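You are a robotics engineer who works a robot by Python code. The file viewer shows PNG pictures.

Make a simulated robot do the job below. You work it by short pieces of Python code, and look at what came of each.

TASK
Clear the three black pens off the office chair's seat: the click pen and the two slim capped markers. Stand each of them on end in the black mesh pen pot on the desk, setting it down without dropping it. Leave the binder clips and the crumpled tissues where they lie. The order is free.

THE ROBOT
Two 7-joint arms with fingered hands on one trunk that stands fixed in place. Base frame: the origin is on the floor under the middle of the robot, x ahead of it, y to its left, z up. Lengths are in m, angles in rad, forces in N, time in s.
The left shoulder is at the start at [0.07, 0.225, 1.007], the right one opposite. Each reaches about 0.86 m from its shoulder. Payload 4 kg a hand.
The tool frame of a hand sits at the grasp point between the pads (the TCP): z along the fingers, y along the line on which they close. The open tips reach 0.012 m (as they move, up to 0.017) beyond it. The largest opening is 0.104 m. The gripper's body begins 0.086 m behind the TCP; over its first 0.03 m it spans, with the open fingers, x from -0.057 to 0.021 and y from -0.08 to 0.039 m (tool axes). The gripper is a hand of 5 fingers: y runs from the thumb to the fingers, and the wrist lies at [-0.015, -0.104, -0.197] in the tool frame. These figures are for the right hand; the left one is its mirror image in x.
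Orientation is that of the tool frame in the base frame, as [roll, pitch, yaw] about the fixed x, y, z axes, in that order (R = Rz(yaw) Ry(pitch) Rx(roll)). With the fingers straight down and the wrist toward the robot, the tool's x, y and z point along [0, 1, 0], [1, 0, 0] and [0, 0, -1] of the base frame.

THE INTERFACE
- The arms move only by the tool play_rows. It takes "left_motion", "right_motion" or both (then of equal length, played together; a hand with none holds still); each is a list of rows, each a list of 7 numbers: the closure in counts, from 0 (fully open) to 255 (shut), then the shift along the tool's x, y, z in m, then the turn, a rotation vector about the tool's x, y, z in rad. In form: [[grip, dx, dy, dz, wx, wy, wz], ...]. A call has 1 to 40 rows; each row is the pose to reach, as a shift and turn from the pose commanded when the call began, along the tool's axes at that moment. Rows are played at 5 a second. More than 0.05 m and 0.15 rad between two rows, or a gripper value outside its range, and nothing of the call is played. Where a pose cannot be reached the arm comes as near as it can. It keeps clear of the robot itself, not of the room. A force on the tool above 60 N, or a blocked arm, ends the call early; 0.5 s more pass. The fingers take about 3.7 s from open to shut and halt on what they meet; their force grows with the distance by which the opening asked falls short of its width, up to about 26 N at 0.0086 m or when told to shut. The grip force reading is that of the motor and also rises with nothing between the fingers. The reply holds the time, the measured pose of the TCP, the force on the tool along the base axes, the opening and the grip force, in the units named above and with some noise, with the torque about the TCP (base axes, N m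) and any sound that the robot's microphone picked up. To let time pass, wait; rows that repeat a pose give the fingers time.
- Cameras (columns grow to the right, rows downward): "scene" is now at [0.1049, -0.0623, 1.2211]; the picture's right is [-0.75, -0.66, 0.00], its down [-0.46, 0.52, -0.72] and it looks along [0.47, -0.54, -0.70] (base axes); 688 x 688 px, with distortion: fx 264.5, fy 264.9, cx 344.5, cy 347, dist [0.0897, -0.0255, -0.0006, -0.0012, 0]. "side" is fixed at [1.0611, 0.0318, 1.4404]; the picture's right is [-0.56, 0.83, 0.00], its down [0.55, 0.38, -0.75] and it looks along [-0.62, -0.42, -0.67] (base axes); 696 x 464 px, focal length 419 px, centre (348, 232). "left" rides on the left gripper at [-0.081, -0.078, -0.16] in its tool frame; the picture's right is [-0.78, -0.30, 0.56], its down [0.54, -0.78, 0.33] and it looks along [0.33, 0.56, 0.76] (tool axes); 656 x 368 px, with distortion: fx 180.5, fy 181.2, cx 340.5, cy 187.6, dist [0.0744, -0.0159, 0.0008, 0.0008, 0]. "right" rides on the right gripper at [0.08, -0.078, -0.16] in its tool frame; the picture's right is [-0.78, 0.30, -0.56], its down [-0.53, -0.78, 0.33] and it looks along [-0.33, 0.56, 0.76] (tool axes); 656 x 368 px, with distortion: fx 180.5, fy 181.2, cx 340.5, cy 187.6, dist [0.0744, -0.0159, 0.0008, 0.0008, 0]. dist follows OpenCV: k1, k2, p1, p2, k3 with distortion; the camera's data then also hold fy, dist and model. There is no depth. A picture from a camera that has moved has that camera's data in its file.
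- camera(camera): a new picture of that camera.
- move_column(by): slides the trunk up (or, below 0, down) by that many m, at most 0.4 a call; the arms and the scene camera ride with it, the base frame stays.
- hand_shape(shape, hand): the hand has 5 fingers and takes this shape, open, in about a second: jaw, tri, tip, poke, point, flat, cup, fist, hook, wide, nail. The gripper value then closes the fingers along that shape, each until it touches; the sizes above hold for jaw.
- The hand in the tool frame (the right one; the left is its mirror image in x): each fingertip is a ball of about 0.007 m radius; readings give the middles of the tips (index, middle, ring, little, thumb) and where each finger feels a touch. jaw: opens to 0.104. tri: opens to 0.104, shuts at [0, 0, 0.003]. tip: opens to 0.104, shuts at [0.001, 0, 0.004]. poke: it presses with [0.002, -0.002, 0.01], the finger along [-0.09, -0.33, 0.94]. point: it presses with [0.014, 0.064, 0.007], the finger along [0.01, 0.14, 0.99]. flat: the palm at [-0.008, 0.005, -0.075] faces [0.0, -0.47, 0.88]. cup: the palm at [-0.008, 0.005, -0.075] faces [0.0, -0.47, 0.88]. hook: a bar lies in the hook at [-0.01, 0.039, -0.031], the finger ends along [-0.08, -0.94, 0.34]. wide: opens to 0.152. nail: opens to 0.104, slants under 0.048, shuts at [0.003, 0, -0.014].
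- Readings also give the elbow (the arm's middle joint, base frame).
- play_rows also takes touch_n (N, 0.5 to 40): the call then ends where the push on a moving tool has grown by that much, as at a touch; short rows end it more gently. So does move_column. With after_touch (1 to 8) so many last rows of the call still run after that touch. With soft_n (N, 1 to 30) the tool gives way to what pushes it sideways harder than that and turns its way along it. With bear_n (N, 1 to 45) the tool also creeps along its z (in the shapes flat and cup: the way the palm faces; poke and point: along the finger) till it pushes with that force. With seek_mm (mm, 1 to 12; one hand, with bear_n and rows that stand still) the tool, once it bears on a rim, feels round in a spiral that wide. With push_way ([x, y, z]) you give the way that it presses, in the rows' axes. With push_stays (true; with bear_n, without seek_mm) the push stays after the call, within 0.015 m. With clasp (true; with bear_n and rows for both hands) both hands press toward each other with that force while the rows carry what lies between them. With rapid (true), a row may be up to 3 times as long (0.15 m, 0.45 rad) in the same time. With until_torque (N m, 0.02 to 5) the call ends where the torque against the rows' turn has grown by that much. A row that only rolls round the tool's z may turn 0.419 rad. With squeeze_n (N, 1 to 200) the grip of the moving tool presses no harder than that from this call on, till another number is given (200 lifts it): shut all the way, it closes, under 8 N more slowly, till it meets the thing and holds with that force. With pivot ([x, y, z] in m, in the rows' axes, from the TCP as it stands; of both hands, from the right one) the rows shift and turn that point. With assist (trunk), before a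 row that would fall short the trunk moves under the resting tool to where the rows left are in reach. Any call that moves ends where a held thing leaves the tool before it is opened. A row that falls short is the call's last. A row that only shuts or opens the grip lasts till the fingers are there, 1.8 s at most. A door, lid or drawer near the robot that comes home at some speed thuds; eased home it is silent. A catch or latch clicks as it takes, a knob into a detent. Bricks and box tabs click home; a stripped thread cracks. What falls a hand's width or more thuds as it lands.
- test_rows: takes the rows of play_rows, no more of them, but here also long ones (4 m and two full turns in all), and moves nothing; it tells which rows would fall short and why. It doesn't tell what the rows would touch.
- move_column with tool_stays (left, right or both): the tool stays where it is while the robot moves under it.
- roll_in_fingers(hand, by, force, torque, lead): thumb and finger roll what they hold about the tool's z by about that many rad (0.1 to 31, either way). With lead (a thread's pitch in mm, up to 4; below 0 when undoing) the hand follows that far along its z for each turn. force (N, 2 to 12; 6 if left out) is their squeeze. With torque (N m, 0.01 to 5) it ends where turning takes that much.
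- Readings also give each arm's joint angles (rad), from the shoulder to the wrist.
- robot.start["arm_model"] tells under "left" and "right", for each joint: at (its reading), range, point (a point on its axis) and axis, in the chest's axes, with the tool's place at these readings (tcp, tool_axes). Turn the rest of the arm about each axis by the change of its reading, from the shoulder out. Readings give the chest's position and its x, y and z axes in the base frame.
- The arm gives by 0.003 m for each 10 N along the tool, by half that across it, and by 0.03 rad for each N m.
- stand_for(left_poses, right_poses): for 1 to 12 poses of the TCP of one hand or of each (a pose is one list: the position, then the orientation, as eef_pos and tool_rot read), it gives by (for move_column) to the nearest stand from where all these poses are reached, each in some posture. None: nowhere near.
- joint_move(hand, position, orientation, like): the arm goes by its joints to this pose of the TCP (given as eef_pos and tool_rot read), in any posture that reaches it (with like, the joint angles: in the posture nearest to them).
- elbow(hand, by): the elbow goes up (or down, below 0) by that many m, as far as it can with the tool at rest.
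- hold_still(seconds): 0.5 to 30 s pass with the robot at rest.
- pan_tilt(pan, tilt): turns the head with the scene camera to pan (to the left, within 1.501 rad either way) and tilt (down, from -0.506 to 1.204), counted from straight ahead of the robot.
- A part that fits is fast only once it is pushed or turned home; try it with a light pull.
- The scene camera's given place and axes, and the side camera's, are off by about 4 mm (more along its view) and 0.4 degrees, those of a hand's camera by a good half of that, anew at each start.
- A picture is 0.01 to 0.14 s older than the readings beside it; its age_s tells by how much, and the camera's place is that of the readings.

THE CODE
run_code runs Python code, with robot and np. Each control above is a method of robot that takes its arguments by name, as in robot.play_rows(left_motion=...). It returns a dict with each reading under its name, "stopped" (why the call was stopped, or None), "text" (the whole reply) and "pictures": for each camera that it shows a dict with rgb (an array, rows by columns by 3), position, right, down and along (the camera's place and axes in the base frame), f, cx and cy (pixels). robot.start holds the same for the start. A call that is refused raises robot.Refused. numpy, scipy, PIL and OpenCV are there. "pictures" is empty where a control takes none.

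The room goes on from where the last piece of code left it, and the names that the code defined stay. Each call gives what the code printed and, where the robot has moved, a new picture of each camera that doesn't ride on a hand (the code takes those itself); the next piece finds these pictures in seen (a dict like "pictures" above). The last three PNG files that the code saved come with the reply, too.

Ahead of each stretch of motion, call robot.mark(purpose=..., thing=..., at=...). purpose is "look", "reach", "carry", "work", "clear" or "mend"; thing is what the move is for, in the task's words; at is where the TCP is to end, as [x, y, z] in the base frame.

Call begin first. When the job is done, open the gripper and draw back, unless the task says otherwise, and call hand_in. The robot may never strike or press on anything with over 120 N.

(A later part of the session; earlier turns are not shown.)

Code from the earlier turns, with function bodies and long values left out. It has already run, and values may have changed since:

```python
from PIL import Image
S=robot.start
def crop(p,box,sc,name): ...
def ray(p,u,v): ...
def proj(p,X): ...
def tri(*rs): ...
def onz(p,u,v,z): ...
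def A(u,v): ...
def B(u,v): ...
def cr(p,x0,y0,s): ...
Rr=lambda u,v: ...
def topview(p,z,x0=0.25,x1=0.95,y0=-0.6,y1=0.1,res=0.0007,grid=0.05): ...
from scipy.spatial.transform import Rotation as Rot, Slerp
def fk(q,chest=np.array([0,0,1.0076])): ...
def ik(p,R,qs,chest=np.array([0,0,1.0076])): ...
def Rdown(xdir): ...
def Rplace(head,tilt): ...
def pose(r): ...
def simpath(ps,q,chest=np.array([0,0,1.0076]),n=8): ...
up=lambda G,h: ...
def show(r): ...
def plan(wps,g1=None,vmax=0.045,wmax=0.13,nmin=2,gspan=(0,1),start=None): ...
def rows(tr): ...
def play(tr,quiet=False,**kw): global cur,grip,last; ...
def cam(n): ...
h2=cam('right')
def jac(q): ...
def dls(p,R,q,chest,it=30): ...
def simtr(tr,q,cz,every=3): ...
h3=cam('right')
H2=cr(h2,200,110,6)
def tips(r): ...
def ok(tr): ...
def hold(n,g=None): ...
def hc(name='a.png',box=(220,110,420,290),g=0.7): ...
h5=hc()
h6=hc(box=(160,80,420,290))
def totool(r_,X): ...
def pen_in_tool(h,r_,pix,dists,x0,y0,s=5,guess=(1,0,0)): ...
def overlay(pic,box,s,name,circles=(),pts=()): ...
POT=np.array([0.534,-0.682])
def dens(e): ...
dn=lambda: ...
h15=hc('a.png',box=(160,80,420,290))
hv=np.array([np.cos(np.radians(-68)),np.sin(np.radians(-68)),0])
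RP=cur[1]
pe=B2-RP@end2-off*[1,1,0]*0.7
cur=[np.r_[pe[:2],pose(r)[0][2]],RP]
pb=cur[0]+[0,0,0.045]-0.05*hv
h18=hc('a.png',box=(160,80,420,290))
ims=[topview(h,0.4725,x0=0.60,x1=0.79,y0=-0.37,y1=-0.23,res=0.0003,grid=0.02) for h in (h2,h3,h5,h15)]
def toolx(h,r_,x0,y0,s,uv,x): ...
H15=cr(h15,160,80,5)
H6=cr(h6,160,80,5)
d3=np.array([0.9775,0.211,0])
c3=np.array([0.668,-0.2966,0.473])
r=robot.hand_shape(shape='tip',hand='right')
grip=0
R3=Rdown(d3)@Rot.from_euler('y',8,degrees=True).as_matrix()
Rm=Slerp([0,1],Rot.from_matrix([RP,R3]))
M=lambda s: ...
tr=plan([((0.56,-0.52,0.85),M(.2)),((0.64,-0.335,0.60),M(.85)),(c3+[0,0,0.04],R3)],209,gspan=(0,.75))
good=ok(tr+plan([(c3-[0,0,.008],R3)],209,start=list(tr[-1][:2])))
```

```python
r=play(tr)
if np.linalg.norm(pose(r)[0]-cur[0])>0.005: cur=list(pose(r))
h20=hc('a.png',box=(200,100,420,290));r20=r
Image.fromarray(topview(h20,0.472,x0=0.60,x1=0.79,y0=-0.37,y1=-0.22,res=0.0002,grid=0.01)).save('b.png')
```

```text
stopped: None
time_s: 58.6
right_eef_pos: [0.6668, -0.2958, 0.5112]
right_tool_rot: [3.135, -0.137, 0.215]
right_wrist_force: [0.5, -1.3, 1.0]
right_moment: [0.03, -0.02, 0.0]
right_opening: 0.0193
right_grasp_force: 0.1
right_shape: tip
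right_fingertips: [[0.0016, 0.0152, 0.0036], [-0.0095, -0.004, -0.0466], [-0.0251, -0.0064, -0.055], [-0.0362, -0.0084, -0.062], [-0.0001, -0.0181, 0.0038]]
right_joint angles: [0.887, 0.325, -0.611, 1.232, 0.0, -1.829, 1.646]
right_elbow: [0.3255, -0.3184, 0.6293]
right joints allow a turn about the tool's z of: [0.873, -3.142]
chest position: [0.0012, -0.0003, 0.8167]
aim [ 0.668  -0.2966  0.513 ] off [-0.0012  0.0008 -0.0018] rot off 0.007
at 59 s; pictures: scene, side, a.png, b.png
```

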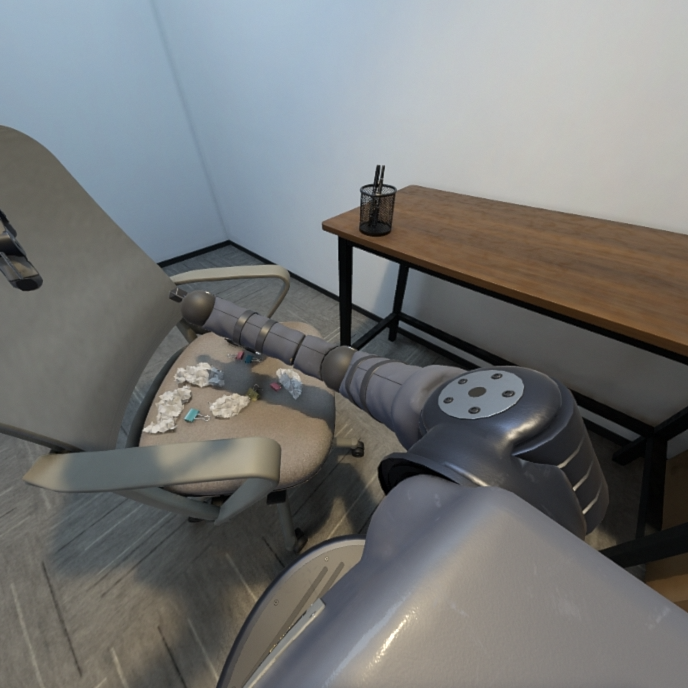

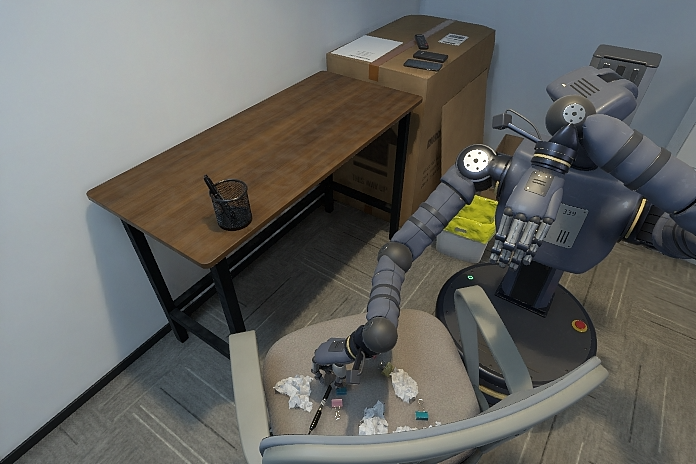

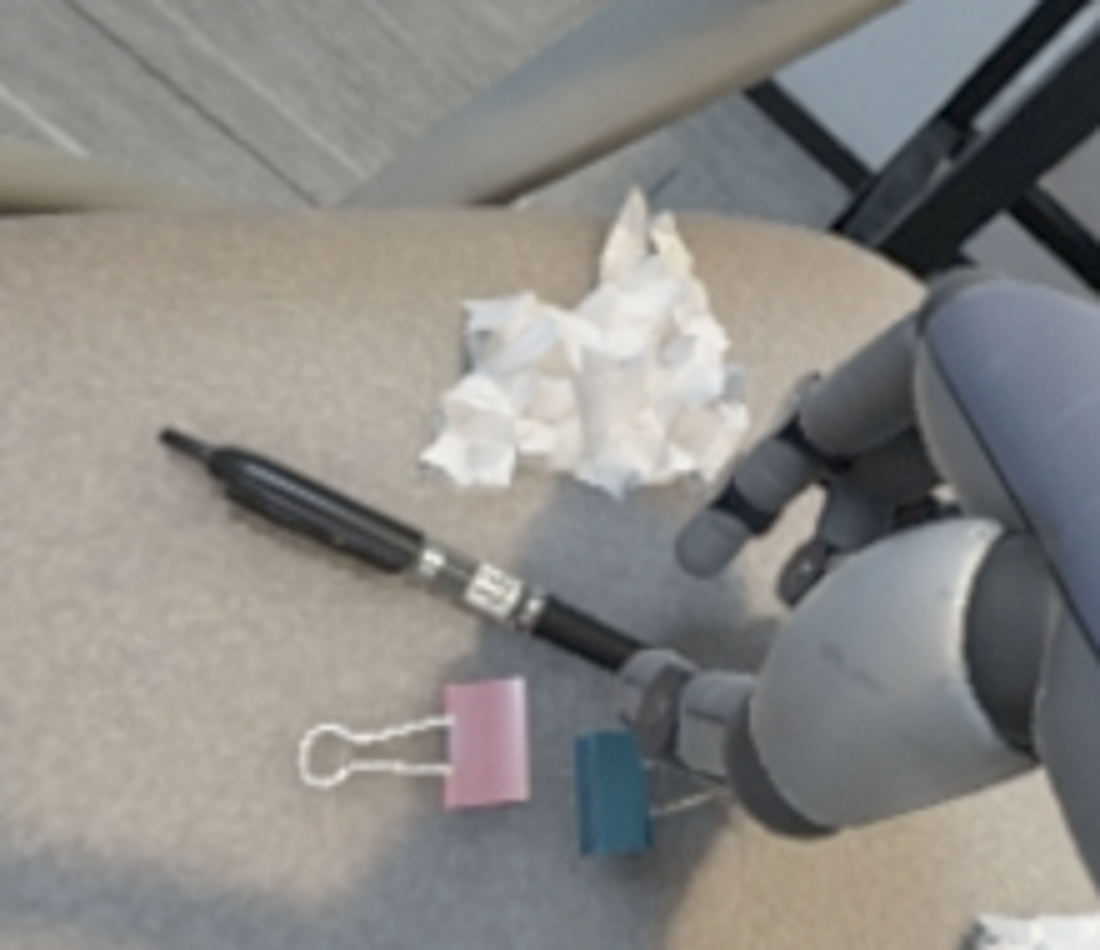

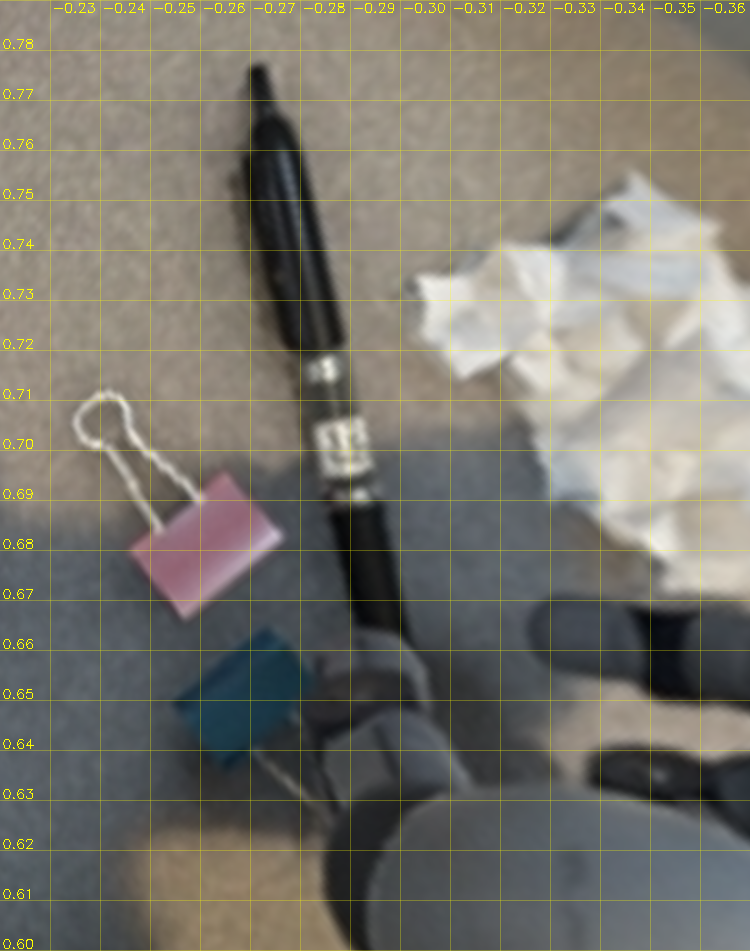

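```python
th=np.array(r['right_fingertips'][4]);off=pose(r)[0]-cur[0]
g3=np.array([0.672,-0.2814,0.473])-R3@th-off*[1,1,0.5]
robot.mark(purpose='reach',thing='click pen',at=[float(a) for a in g3])
r=play(plan([(g3+[0,0,0.014],R3)],vmax=0.02),quiet=True)
print(tips(r)[[0,4]])
h21=hc('a.png',box=(240,130,400,280));r21=r
fix=np.array([0.672,-0.2814,0])-tips(r)[4]*[1,1,0];print(fix)
```

```text
aim [ 0.6766 -0.3     0.4917] off [-0.001  -0.0006 -0.0009] rot off 0.007
[[ 0.6794 -0.3162  0.4865]
 [ 0.6721 -0.2829  0.4869]]
[-0.0001  0.0015  0.    ]
at 60 s; pictures: scene, side, a.png
```

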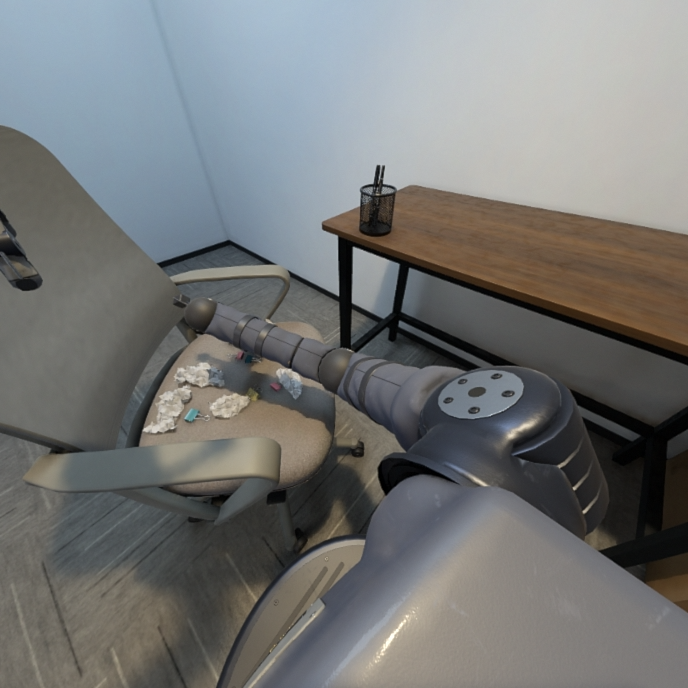

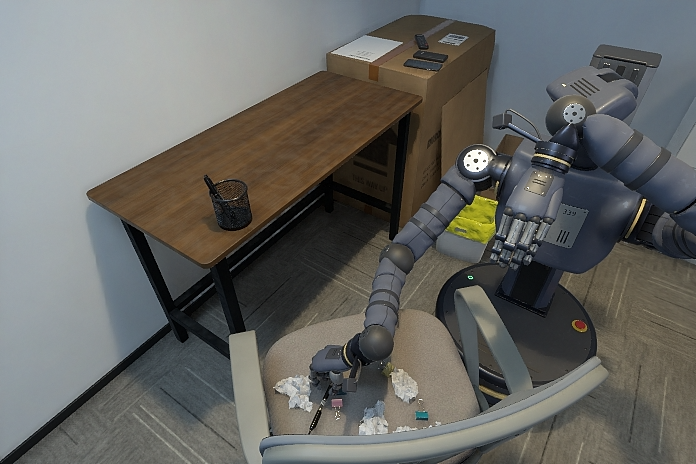

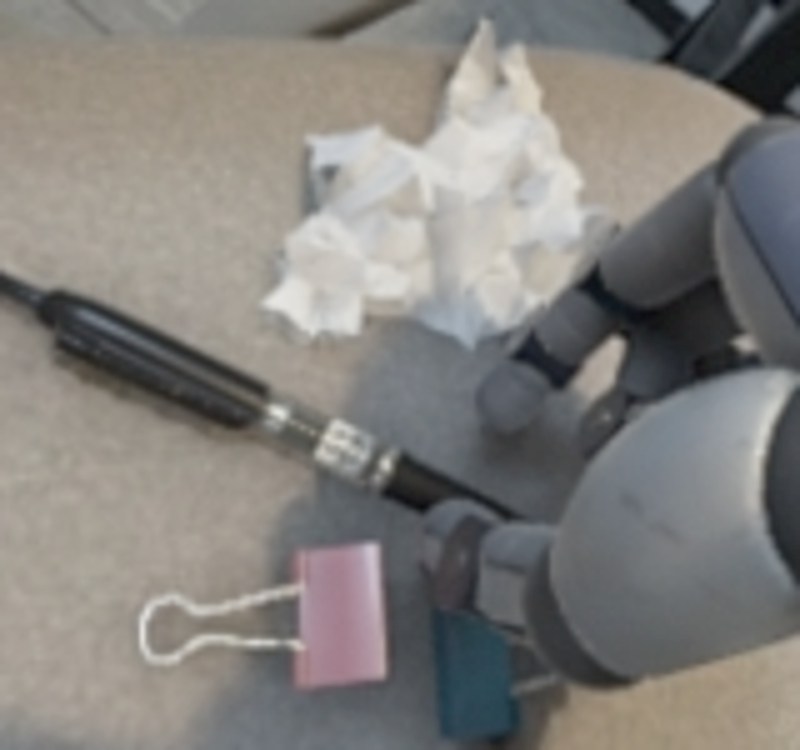

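```python
g3=g3+fix*0.7
r=play([(g3+[0,0,d],R3,grip) for d in (0.010,0.006,0.003,0.001,-0.001,-0.003)],touch_n=1.5)
print(tips(r)[[0,4]])
h22=hc('a.png',box=(240,130,400,280))
```

```text
stopped: stopped in row 6 (right hand): the force on the tool changed by as much as was asked; the commanded pose now lies on the row's line, as far along as the tool got
time_s: 61.6
right_eef_pos: [0.6758, -0.2984, 0.4784]
right_tool_rot: [3.136, -0.137, 0.217]
right_wrist_force: [0.4, 0.8, 1.7]
right_moment: [0.02, 0.02, -0.04]
right_opening: 0.0193
right_grasp_force: 0.0
right_shape: tip
right_fingertips: [[-0.0002, 0.016, 0.0044], [-0.0095, -0.004, -0.0466], [-0.0251, -0.0064, -0.055], [-0.0362, -0.0084, -0.062], [-0.0005, -0.0169, 0.0034]]
right_touch: [-, -, -, -, [-0.0061, -0.0186, 0.0122]]
right_joint angles: [0.867, 0.298, -0.614, 1.133, -0.019, -1.728, 1.667]
right_elbow: [0.3224, -0.3077, 0.6223]
right joints allow a turn about the tool's z of: [0.698, -2.793]
chest position: [0.0011, -0.0003, 0.8167]
stopped in row 6 (right hand): the force on the tool changed by as much as was asked; the commanded pose now lies on the row's line, as far along as the tool got
aim [ 0.6765 -0.299   0.4747] off [-0.0007  0.0006  0.0037] rot off 0.007
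[[ 0.6796 -0.314   0.4741]
 [ 0.6721 -0.2819  0.4749]]
at 62 s; pictures: scene, side, a.png
```

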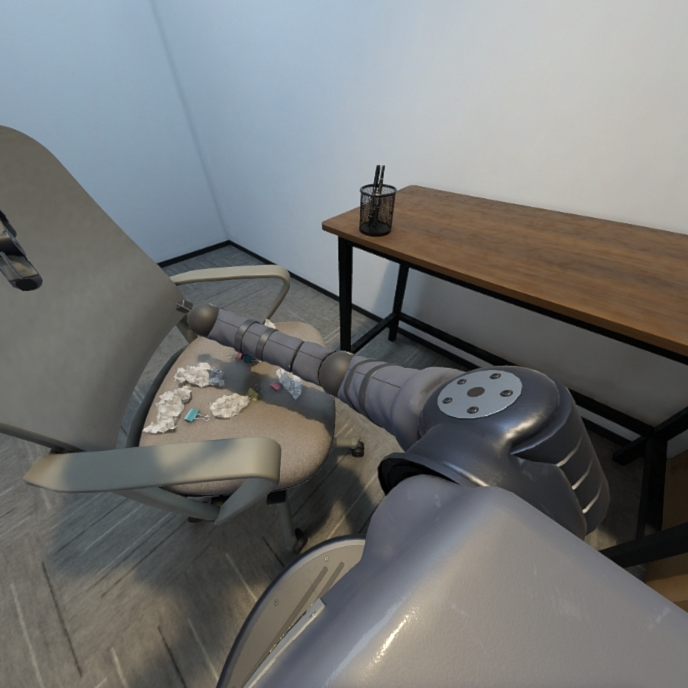

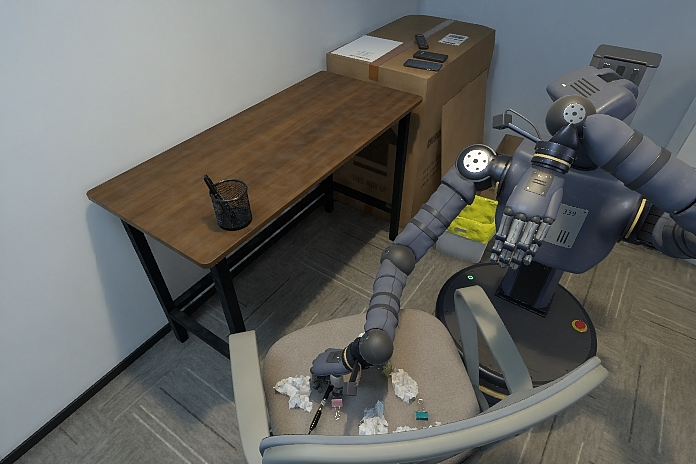

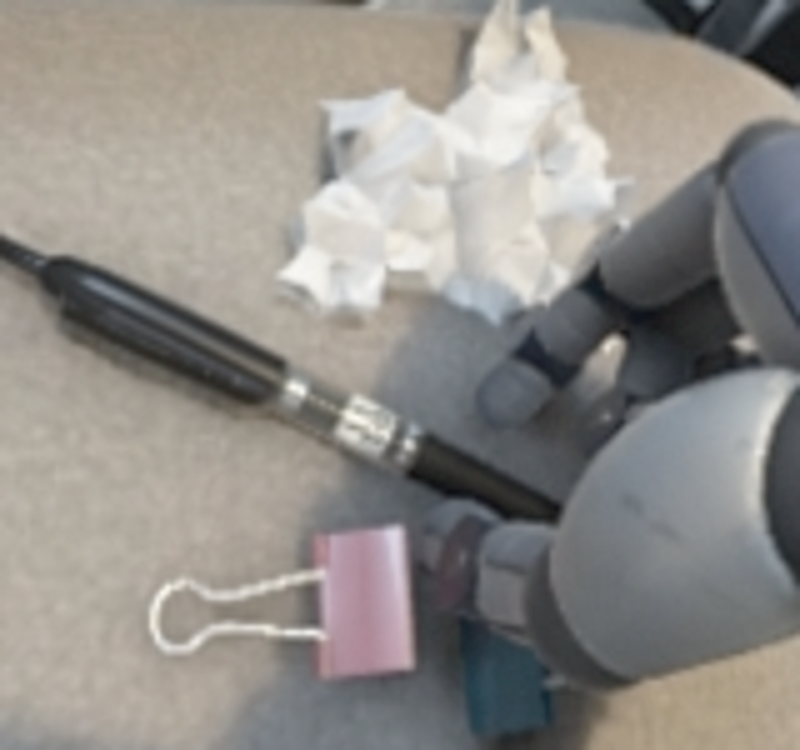

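```python
r=play(hold(2,255),bear_n=3,push_way=dn(),squeeze_n=5)
print(tips(r)[[0,4]])
h23=hc('a.png',box=(200,100,420,290))
```

```text
stopped: None
time_s: 63.1
right_eef_pos: [0.6758, -0.2984, 0.4782]
right_tool_rot: [3.136, -0.139, 0.217]
right_wrist_force: [-0.8, -0.3, 2.3]
right_mean force: [-0.32, 0.19, 1.28]
right_moment: [0.0, 0.03, -0.02]
right_opening: 0.0047
right_grasp_force: 4.8
right_shape: tip
right_fingertips: [[0.0017, 0.01, 0.004], [-0.0088, -0.0032, -0.0534], [-0.0246, -0.0075, -0.0612], [-0.0356, -0.0082, -0.0674], [-0.0001, -0.0107, 0.0028]]
right_touch: [[0.0008, 0.0047, 0.0066], -, -, -, [-0.0006, -0.0071, 0.0075]]
right_joint angles: [0.866, 0.298, -0.614, 1.131, -0.021, -1.726, 1.669]
right_elbow: [0.3224, -0.3077, 0.6223]
right joints allow a turn about the tool's z of: [0.698, -2.793]
chest position: [0.0009, -0.0002, 0.8167]
aim [ 0.6758 -0.2984  0.4784] off [ 0.      0.     -0.0002] rot off 0.002
[[ 0.6801 -0.3077  0.4745]
 [ 0.6738 -0.2879  0.4754]]
at 63 s; pictures: scene, side, a.png
```

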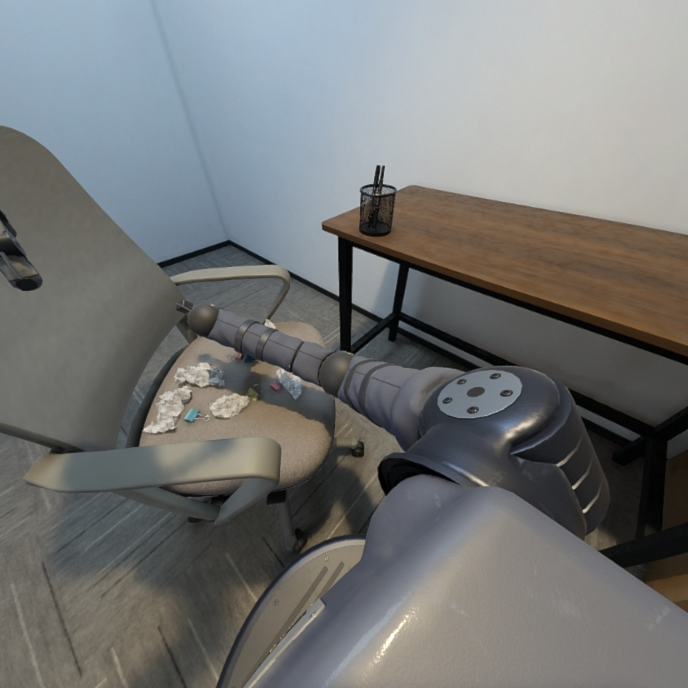

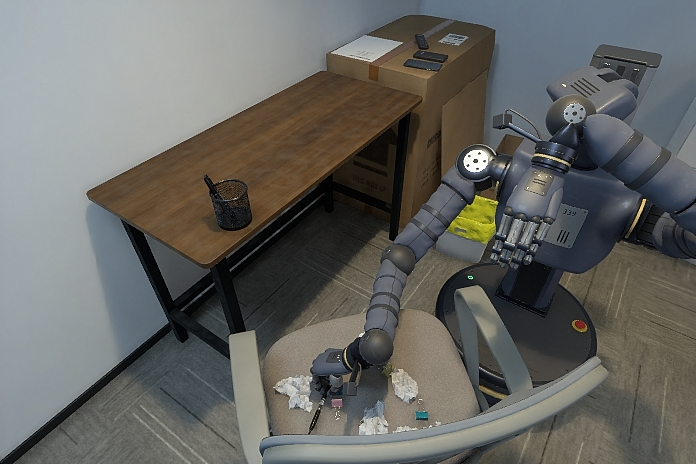

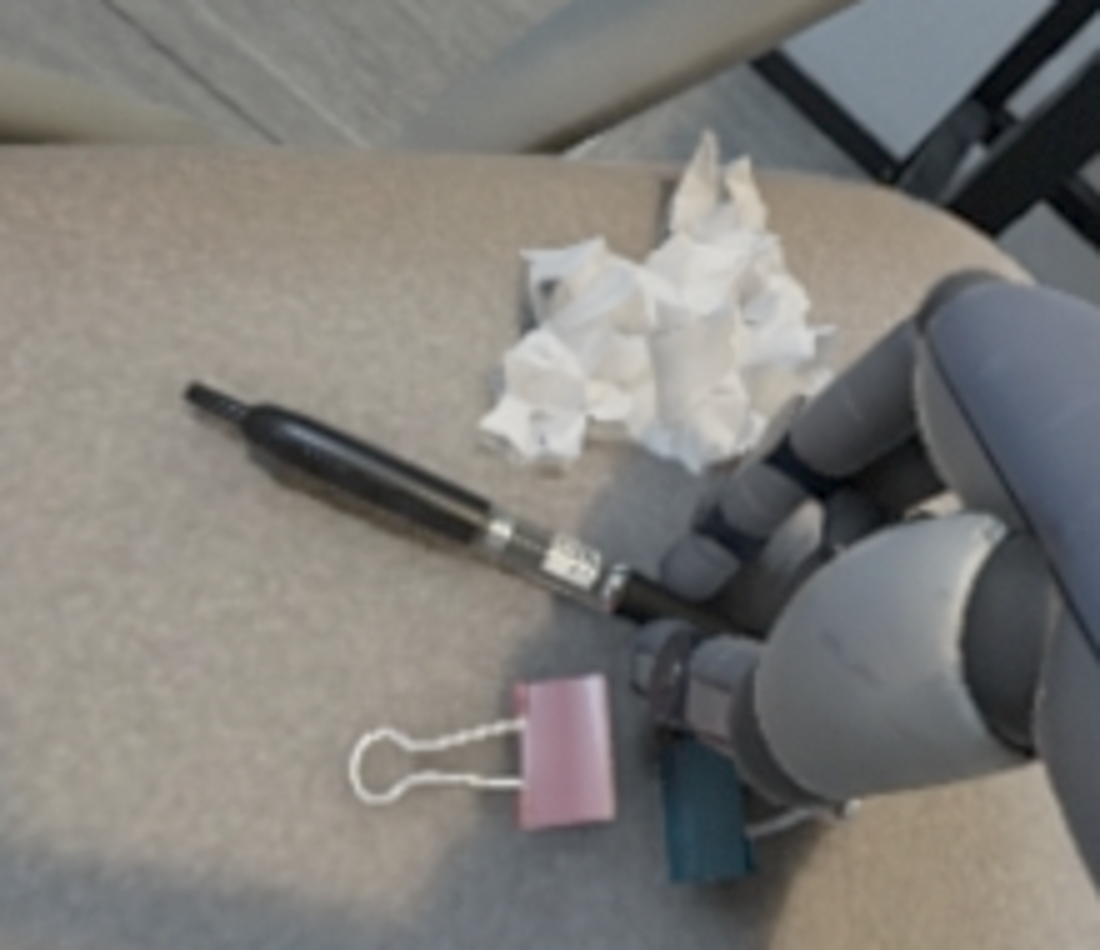

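```python
robot.mark(purpose='carry',thing='click pen',at=[0.53,-0.695,0.85])
r=play([(cur[0]+[0,0,d],cur[1],255) for d in (0.004,0.010,0.017,0.024)])
h24=hc('a.png',box=(200,100,420,290));r24=r
```

```text
stopped: None
time_s: 64.3
right_eef_pos: [0.6755, -0.299, 0.4998]
right_tool_rot: [3.136, -0.137, 0.217]
right_wrist_force: [-0.4, -0.4, -0.1]
right_moment: [0.01, 0.03, 0.01]
right_opening: 0.0049
right_grasp_force: 5.2
right_shape: tip
right_fingertips: [[0.0017, 0.01, 0.004], [-0.0085, -0.0021, -0.0568], [-0.0242, -0.0062, -0.0634], [-0.0365, -0.0072, -0.0693], [-0.0001, -0.0107, 0.0028]]
right_touch: [[0.0009, 0.0048, 0.0058], -, -, -, [-0.0002, -0.0045, 0.0049]]
right_joint angles: [0.888, 0.305, -0.604, 1.168, -0.016, -1.777, 1.642]
right_elbow: [0.3269, -0.3113, 0.6298]
right joints allow a turn about the tool's z of: [0.873, -2.967]
chest position: [0.0012, -0.0003, 0.8167]
aim [ 0.6758 -0.2984  0.5022] off [-0.0003 -0.0006 -0.0024] rot off 0.002
at 64 s; pictures: scene, side, a.png
```

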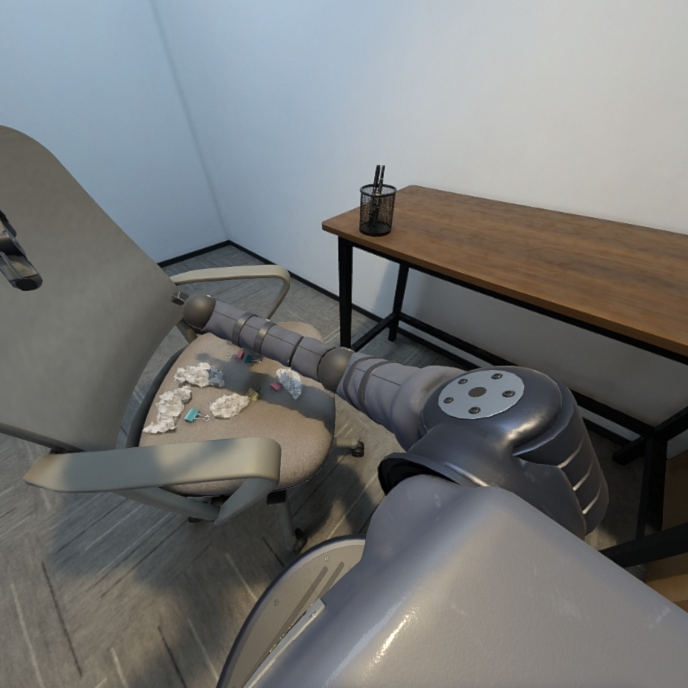

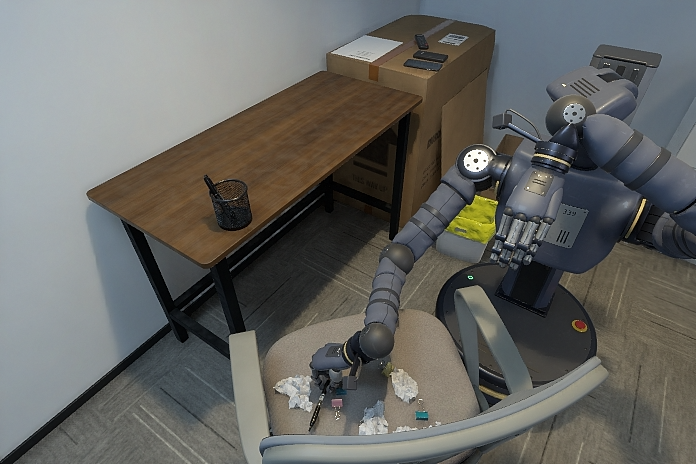

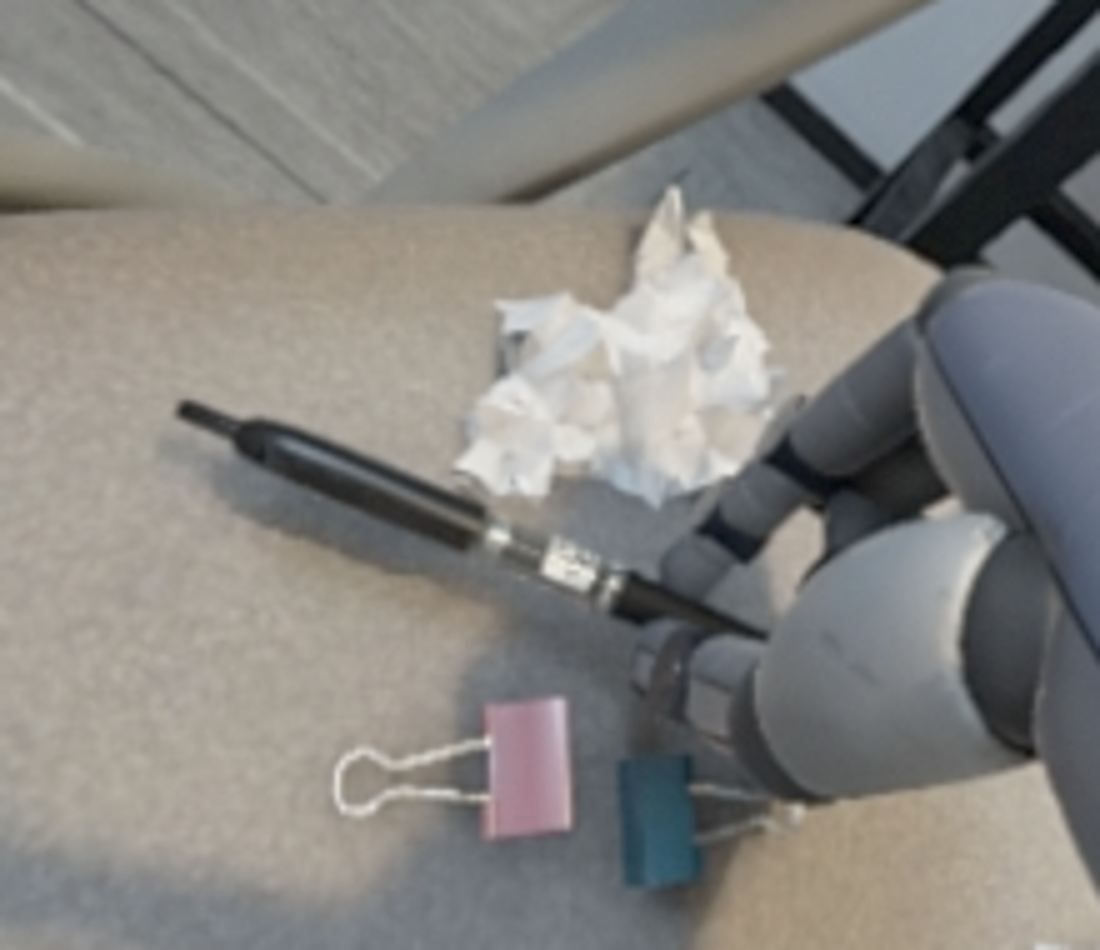

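```python
c,u,k,e=pen_in_tool(h24,r24,[(606,586),(492,538),(180,407)],[0,0.0257,0.088],200,100);print(c,u,k,e)
end3=c+u*(k+.088)
hd=np.radians(-76);hv=np.array([np.cos(hd),np.sin(hd),0]);lv=np.cross([0,0,1],hv)
def aim(u,fw,lf):
    want=-(np.array([0,0,1.])+hv*np.tan(np.radians(fw))+lv*np.tan(np.radians(lf)));want/=np.linalg.norm(want)
    Rb=Rplace(hd,np.radians(22));a=Rb@u;ax=np.cross(a,want)
    return Rot.from_rotvec(ax/np.linalg.norm(ax)*np.arccos(a@want)).as_matrix()@Rb
RP=aim(u,10,3);print('tool z',RP[:,2],'y',RP[:,1])
B3=np.r_[POT,0.745]-0.003*hv-0.017*lv
ph=np.r_[B3[:2],0.87]-RP@end3;print(ph)
Rm=Slerp([0,1],Rot.from_matrix([cur[1],RP]));M=lambda s:Rm(s).as_matrix()
tr=plan([((0.65,-0.335,0.60),M(.15)),((0.555,-0.53,0.92),M(.85)),(ph,RP)],vmax=0.038,wmax=0.1)
good=ok(tr+plan([(B3-RP@end3,RP)],start=list(tr[-1][:2])));print(good,len(tr))
for p,R,g in tr: print(np.round(p,3),np.round(p+R@end3,3),np.round(p+R@[.09,-.088,-.175],3))
assert good and e<0.002
robot.mark(purpose='carry',thing='click pen',at=[float(a) for a in B3-RP@end3])
r=play(tr)
h25=hc('a.png',box=(120,40,420,290));r25=r
```

```text
[ 0.0008 -0.0003  0.0049] [ 0.9787 -0.0569  0.1974] 0.015167321801486314 0.0003944464409523646
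tool z [ 0.2268 -0.903  -0.365 ] y [0.9704 0.2416 0.0053]
[ 0.5256 -0.6951  0.974 ]
True 24
[ 0.673 -0.302  0.513] [ 0.773 -0.272  0.5  ] [ 0.717 -0.197  0.696]
[ 0.667 -0.31   0.537] [ 0.765 -0.276  0.52 ] [ 0.711 -0.195  0.713]
[ 0.658 -0.322  0.57 ] [ 0.753 -0.283  0.547] [ 0.701 -0.194  0.737]
[ 0.65  -0.335  0.6  ] [ 0.741 -0.291  0.571] [ 0.69  -0.193  0.757]
[ 0.642 -0.347  0.627] [ 0.729 -0.3    0.592] [ 0.679 -0.194  0.774]
[ 0.635 -0.359  0.654] [ 0.717 -0.308  0.612] [ 0.666 -0.194  0.789]
[ 0.629 -0.37   0.679] [ 0.705 -0.316  0.631] [ 0.653 -0.195  0.803]
[ 0.622 -0.38   0.704] [ 0.693 -0.325  0.649] [ 0.639 -0.197  0.816]
[ 0.615 -0.391  0.728] [ 0.681 -0.335  0.667] [ 0.625 -0.2    0.827]
[ 0.609 -0.401  0.751] [ 0.668 -0.345  0.685] [ 0.609 -0.204  0.838]
[ 0.603 -0.412  0.774] [ 0.656 -0.357  0.702] [ 0.593 -0.211  0.849]
[ 0.597 -0.424  0.796] [ 0.643 -0.37   0.719] [ 0.576 -0.219  0.859]
[ 0.59  -0.436  0.818] [ 0.63  -0.384  0.736] [ 0.558 -0.23   0.869]
[ 0.584 -0.45   0.839] [ 0.617 -0.401  0.752] [ 0.54  -0.243  0.879]
[ 0.577 -0.466  0.86 ] [ 0.604 -0.42   0.769] [ 0.521 -0.26   0.889]
[ 0.571 -0.483  0.88 ] [ 0.59  -0.442  0.786] [ 0.501 -0.28   0.899]
[ 0.563 -0.504  0.9  ] [ 0.577 -0.467  0.803] [ 0.481 -0.305  0.91 ]
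[ 0.555 -0.53   0.92 ] [ 0.563 -0.498  0.82 ] [ 0.46  -0.336  0.92 ]
[ 0.547 -0.562  0.937] [ 0.55  -0.536  0.835] [ 0.441 -0.375  0.93 ]
[ 0.541 -0.597  0.949] [ 0.54  -0.575  0.846] [ 0.426 -0.415  0.938]
[ 0.535 -0.632  0.959] [ 0.531 -0.615  0.856] [ 0.413 -0.455  0.944]
[ 0.53  -0.667  0.968] [ 0.523 -0.653  0.864] [ 0.402 -0.495  0.95 ]
[ 0.527 -0.688  0.972] [ 0.518 -0.676  0.869] [ 0.395 -0.518  0.953]
[ 0.526 -0.695  0.974] [ 0.517 -0.683  0.87 ] [ 0.393 -0.526  0.954]
stopped: None
time_s: 69.6
right_eef_pos: [0.5271, -0.6967, 0.9713]
right_tool_rot: [3.123, 1.19, 1.798]
right_wrist_force: [0.4, 1.1, -0.2]
right_moment: [0.02, -0.02, 0.0]
right_opening: 0.0007
right_grasp_force: 5.0
right_shape: tip
right_fingertips: [[0.0011, 0.0102, 0.0045], [-0.0085, -0.0021, -0.0568], [-0.0248, -0.005, -0.0641], [-0.0368, -0.0055, -0.0694], [-0.0003, -0.0102, 0.0038]]
right_touch: [[0.0004, 0.0049, 0.0063], -, -, -, [-0.0004, -0.0055, 0.0067]]
right_joint angles: [1.759, 1.346, -0.986, 1.424, 0.778, -1.241, -0.815]
right_elbow: [0.1576, -0.5418, 0.8422]
right joints allow a turn about the tool's z of: [3.665, -1.745]
chest position: [0.0011, -0.0004, 0.8168]
aim [ 0.5256 -0.6951  0.974 ] off [ 0.0015 -0.0016 -0.0027] rot off 0.007
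at 70 s; pictures: scene, side, a.png
```

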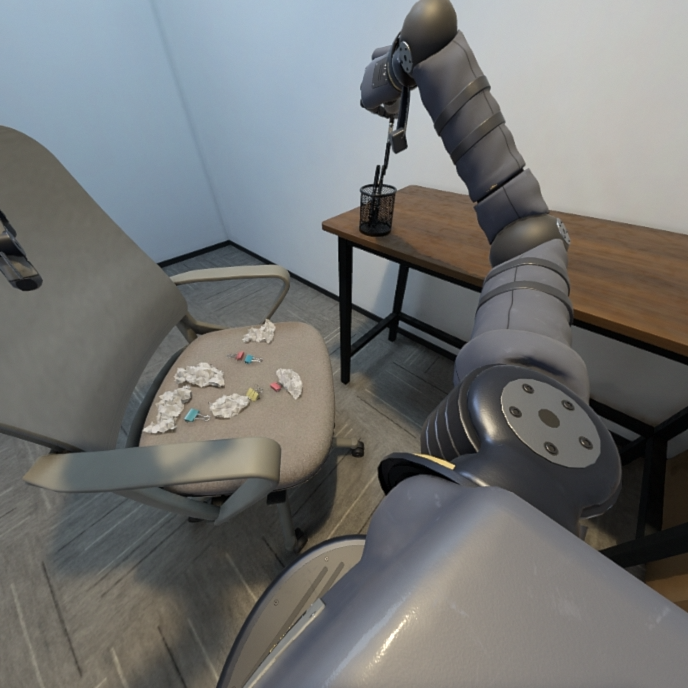

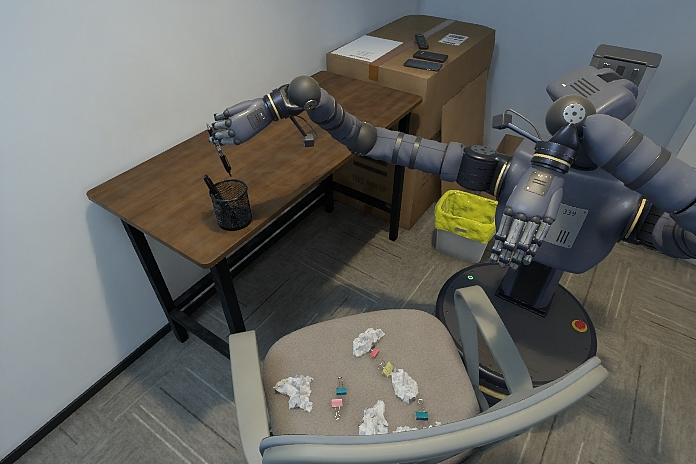

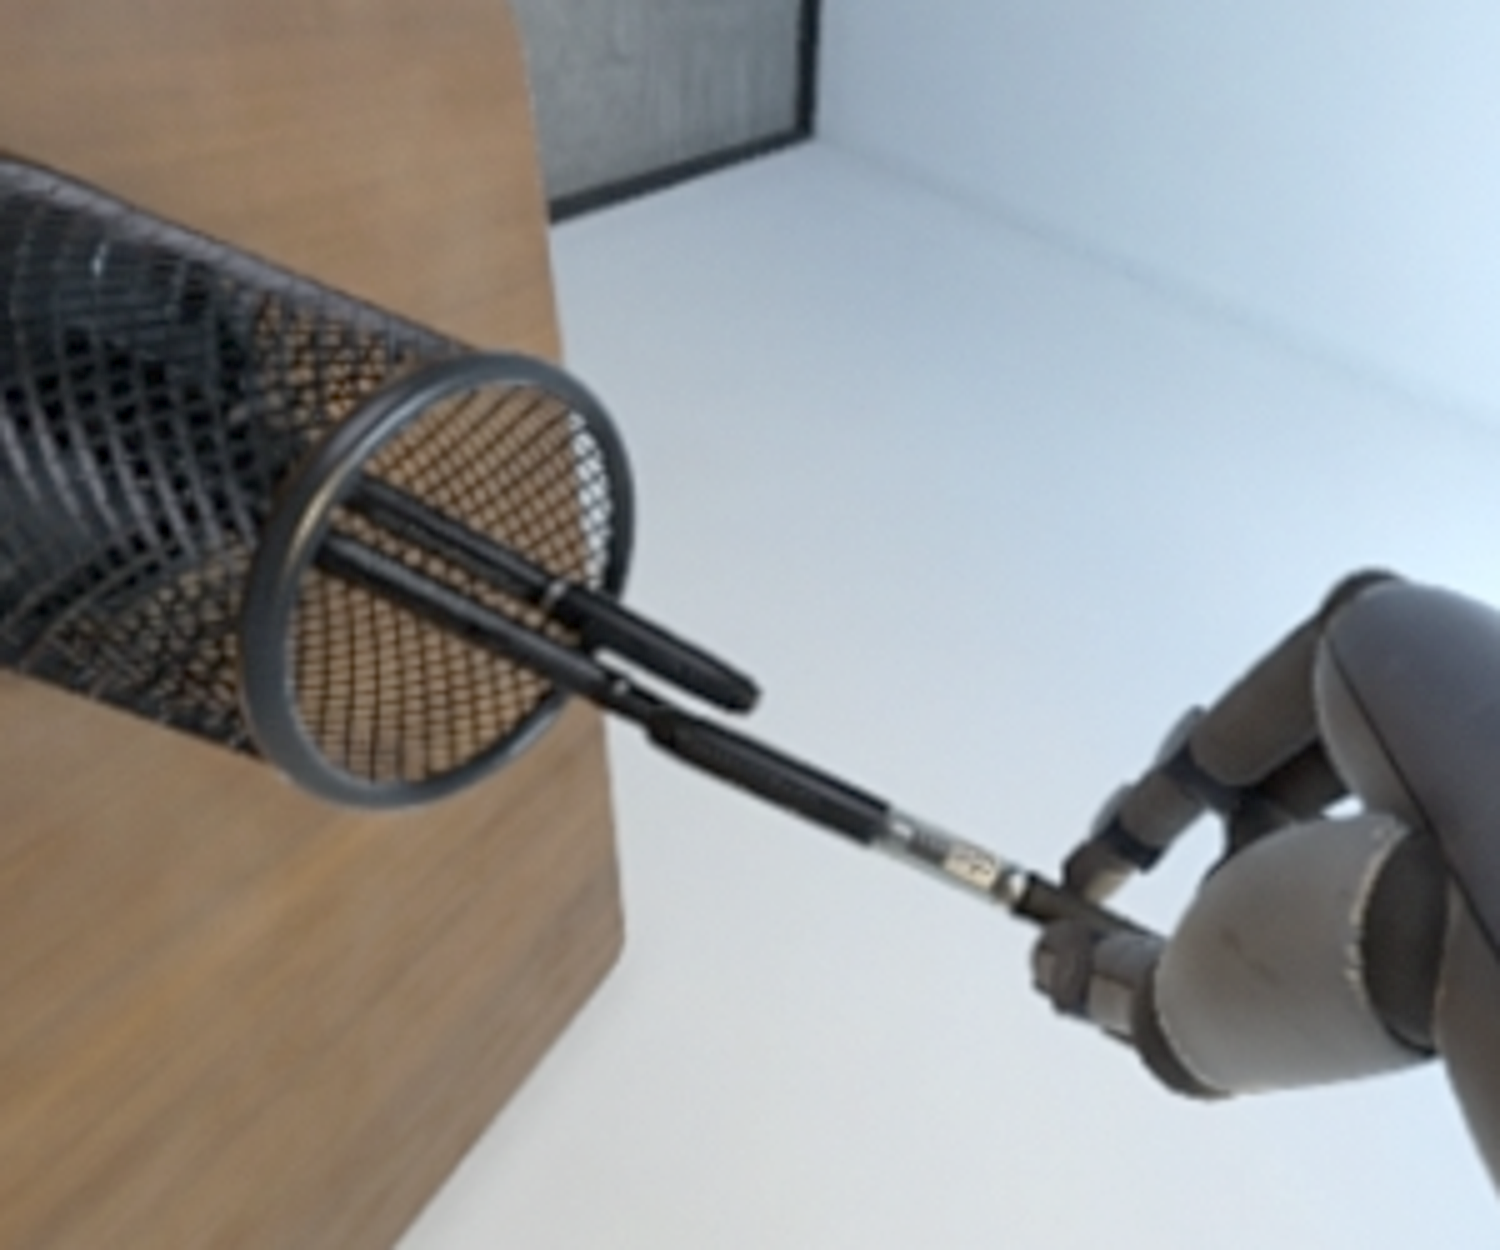

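```python
c,u,k,e=pen_in_tool(h25,r25,[(1009,887),(897,831),(648,714)],[0,0.0257,0.0775],120,40);print(c,u,k,e)
e3=c+u*(k+.088);print(e3,end3)
if np.linalg.norm(e3-end3)<0.015: end3=(e3+end3)/2
off=pose(r)[0]-cur[0]
pe=B3-RP@end3-off*[1,1,0]*0.7
pin=pe+RP@c;print('pinch',pin,(pin-np.r_[POT,0])@hv,(pin-np.r_[POT,0])@lv)
tr=plan([(pe+[0,0,0.012],RP)],vmax=0.028)
assert ok(tr) and (pin-np.r_[POT,0])@hv<0.021
r=play(tr,quiet=True)
h26=hc('a.png',box=(160,80,420,290))
assert not r['stopped']
r=play([(cur[0]-[0,0,0.002*i],RP,255) for i in range(1,10)],touch_n=1.0)
h27=hc('b.png',box=(160,80,420,290));print(pose(r)[0]+pose(r)[1]@end3)
```

```text
[0.0004 0.     0.0057] [ 0.988  -0.0552  0.1443] 0.01521556757752361 0.0016026500447341718
[ 0.1024 -0.0057  0.0205] [ 0.1018 -0.0062  0.0253]
pinch [ 0.526  -0.7012  0.846 ] 0.016661081700335274 -0.012353379549970895
aim [ 0.5248 -0.6962  0.8604] off [-0.0005 -0.0018 -0.0047] rot off 0.007
stopped: stopped in row 7 (right hand): the force on the tool changed by as much as was asked; the commanded pose now lies on the row's line, as far along as the tool got
time_s: 73.4
right_eef_pos: [0.525, -0.6991, 0.8465]
right_tool_rot: [3.123, 1.19, 1.798]
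right_wrist_force: [0.7, 0.4, 0.3]
right_moment: [-0.02, -0.01, -0.04]
right_opening: 0.0034
right_grasp_force: 5.0
right_shape: tip
right_fingertips: [[0.0014, 0.0102, 0.0045], [-0.0085, -0.0021, -0.0568], [-0.0248, -0.005, -0.0641], [-0.0368, -0.0055, -0.0694], [-0.0008, -0.0111, 0.0038]]
right_touch: [[-0.0001, 0.0049, 0.0058], -, -, -, [-0.0008, -0.0047, 0.0049]]
right_joint angles: [1.47, 1.567, -1.108, 1.644, 0.719, -0.969, -0.476]
right_elbow: [0.0901, -0.5534, 0.8249]
right joints allow a turn about the tool's z of: [4.014, -2.793]
chest position: [0.0011, -0.0004, 0.8168]
stopped in row 7 (right hand): the force on the tool changed by as much as was asked; the commanded pose now lies on the row's line, as far along as the tool got
aim [ 0.5248 -0.6962  0.8424] off [ 0.0002 -0.0029  0.0041] rot off 0.007
[ 0.5159 -0.6842  0.7432]
at 73 s; pictures: scene, side, a.png, b.png
```

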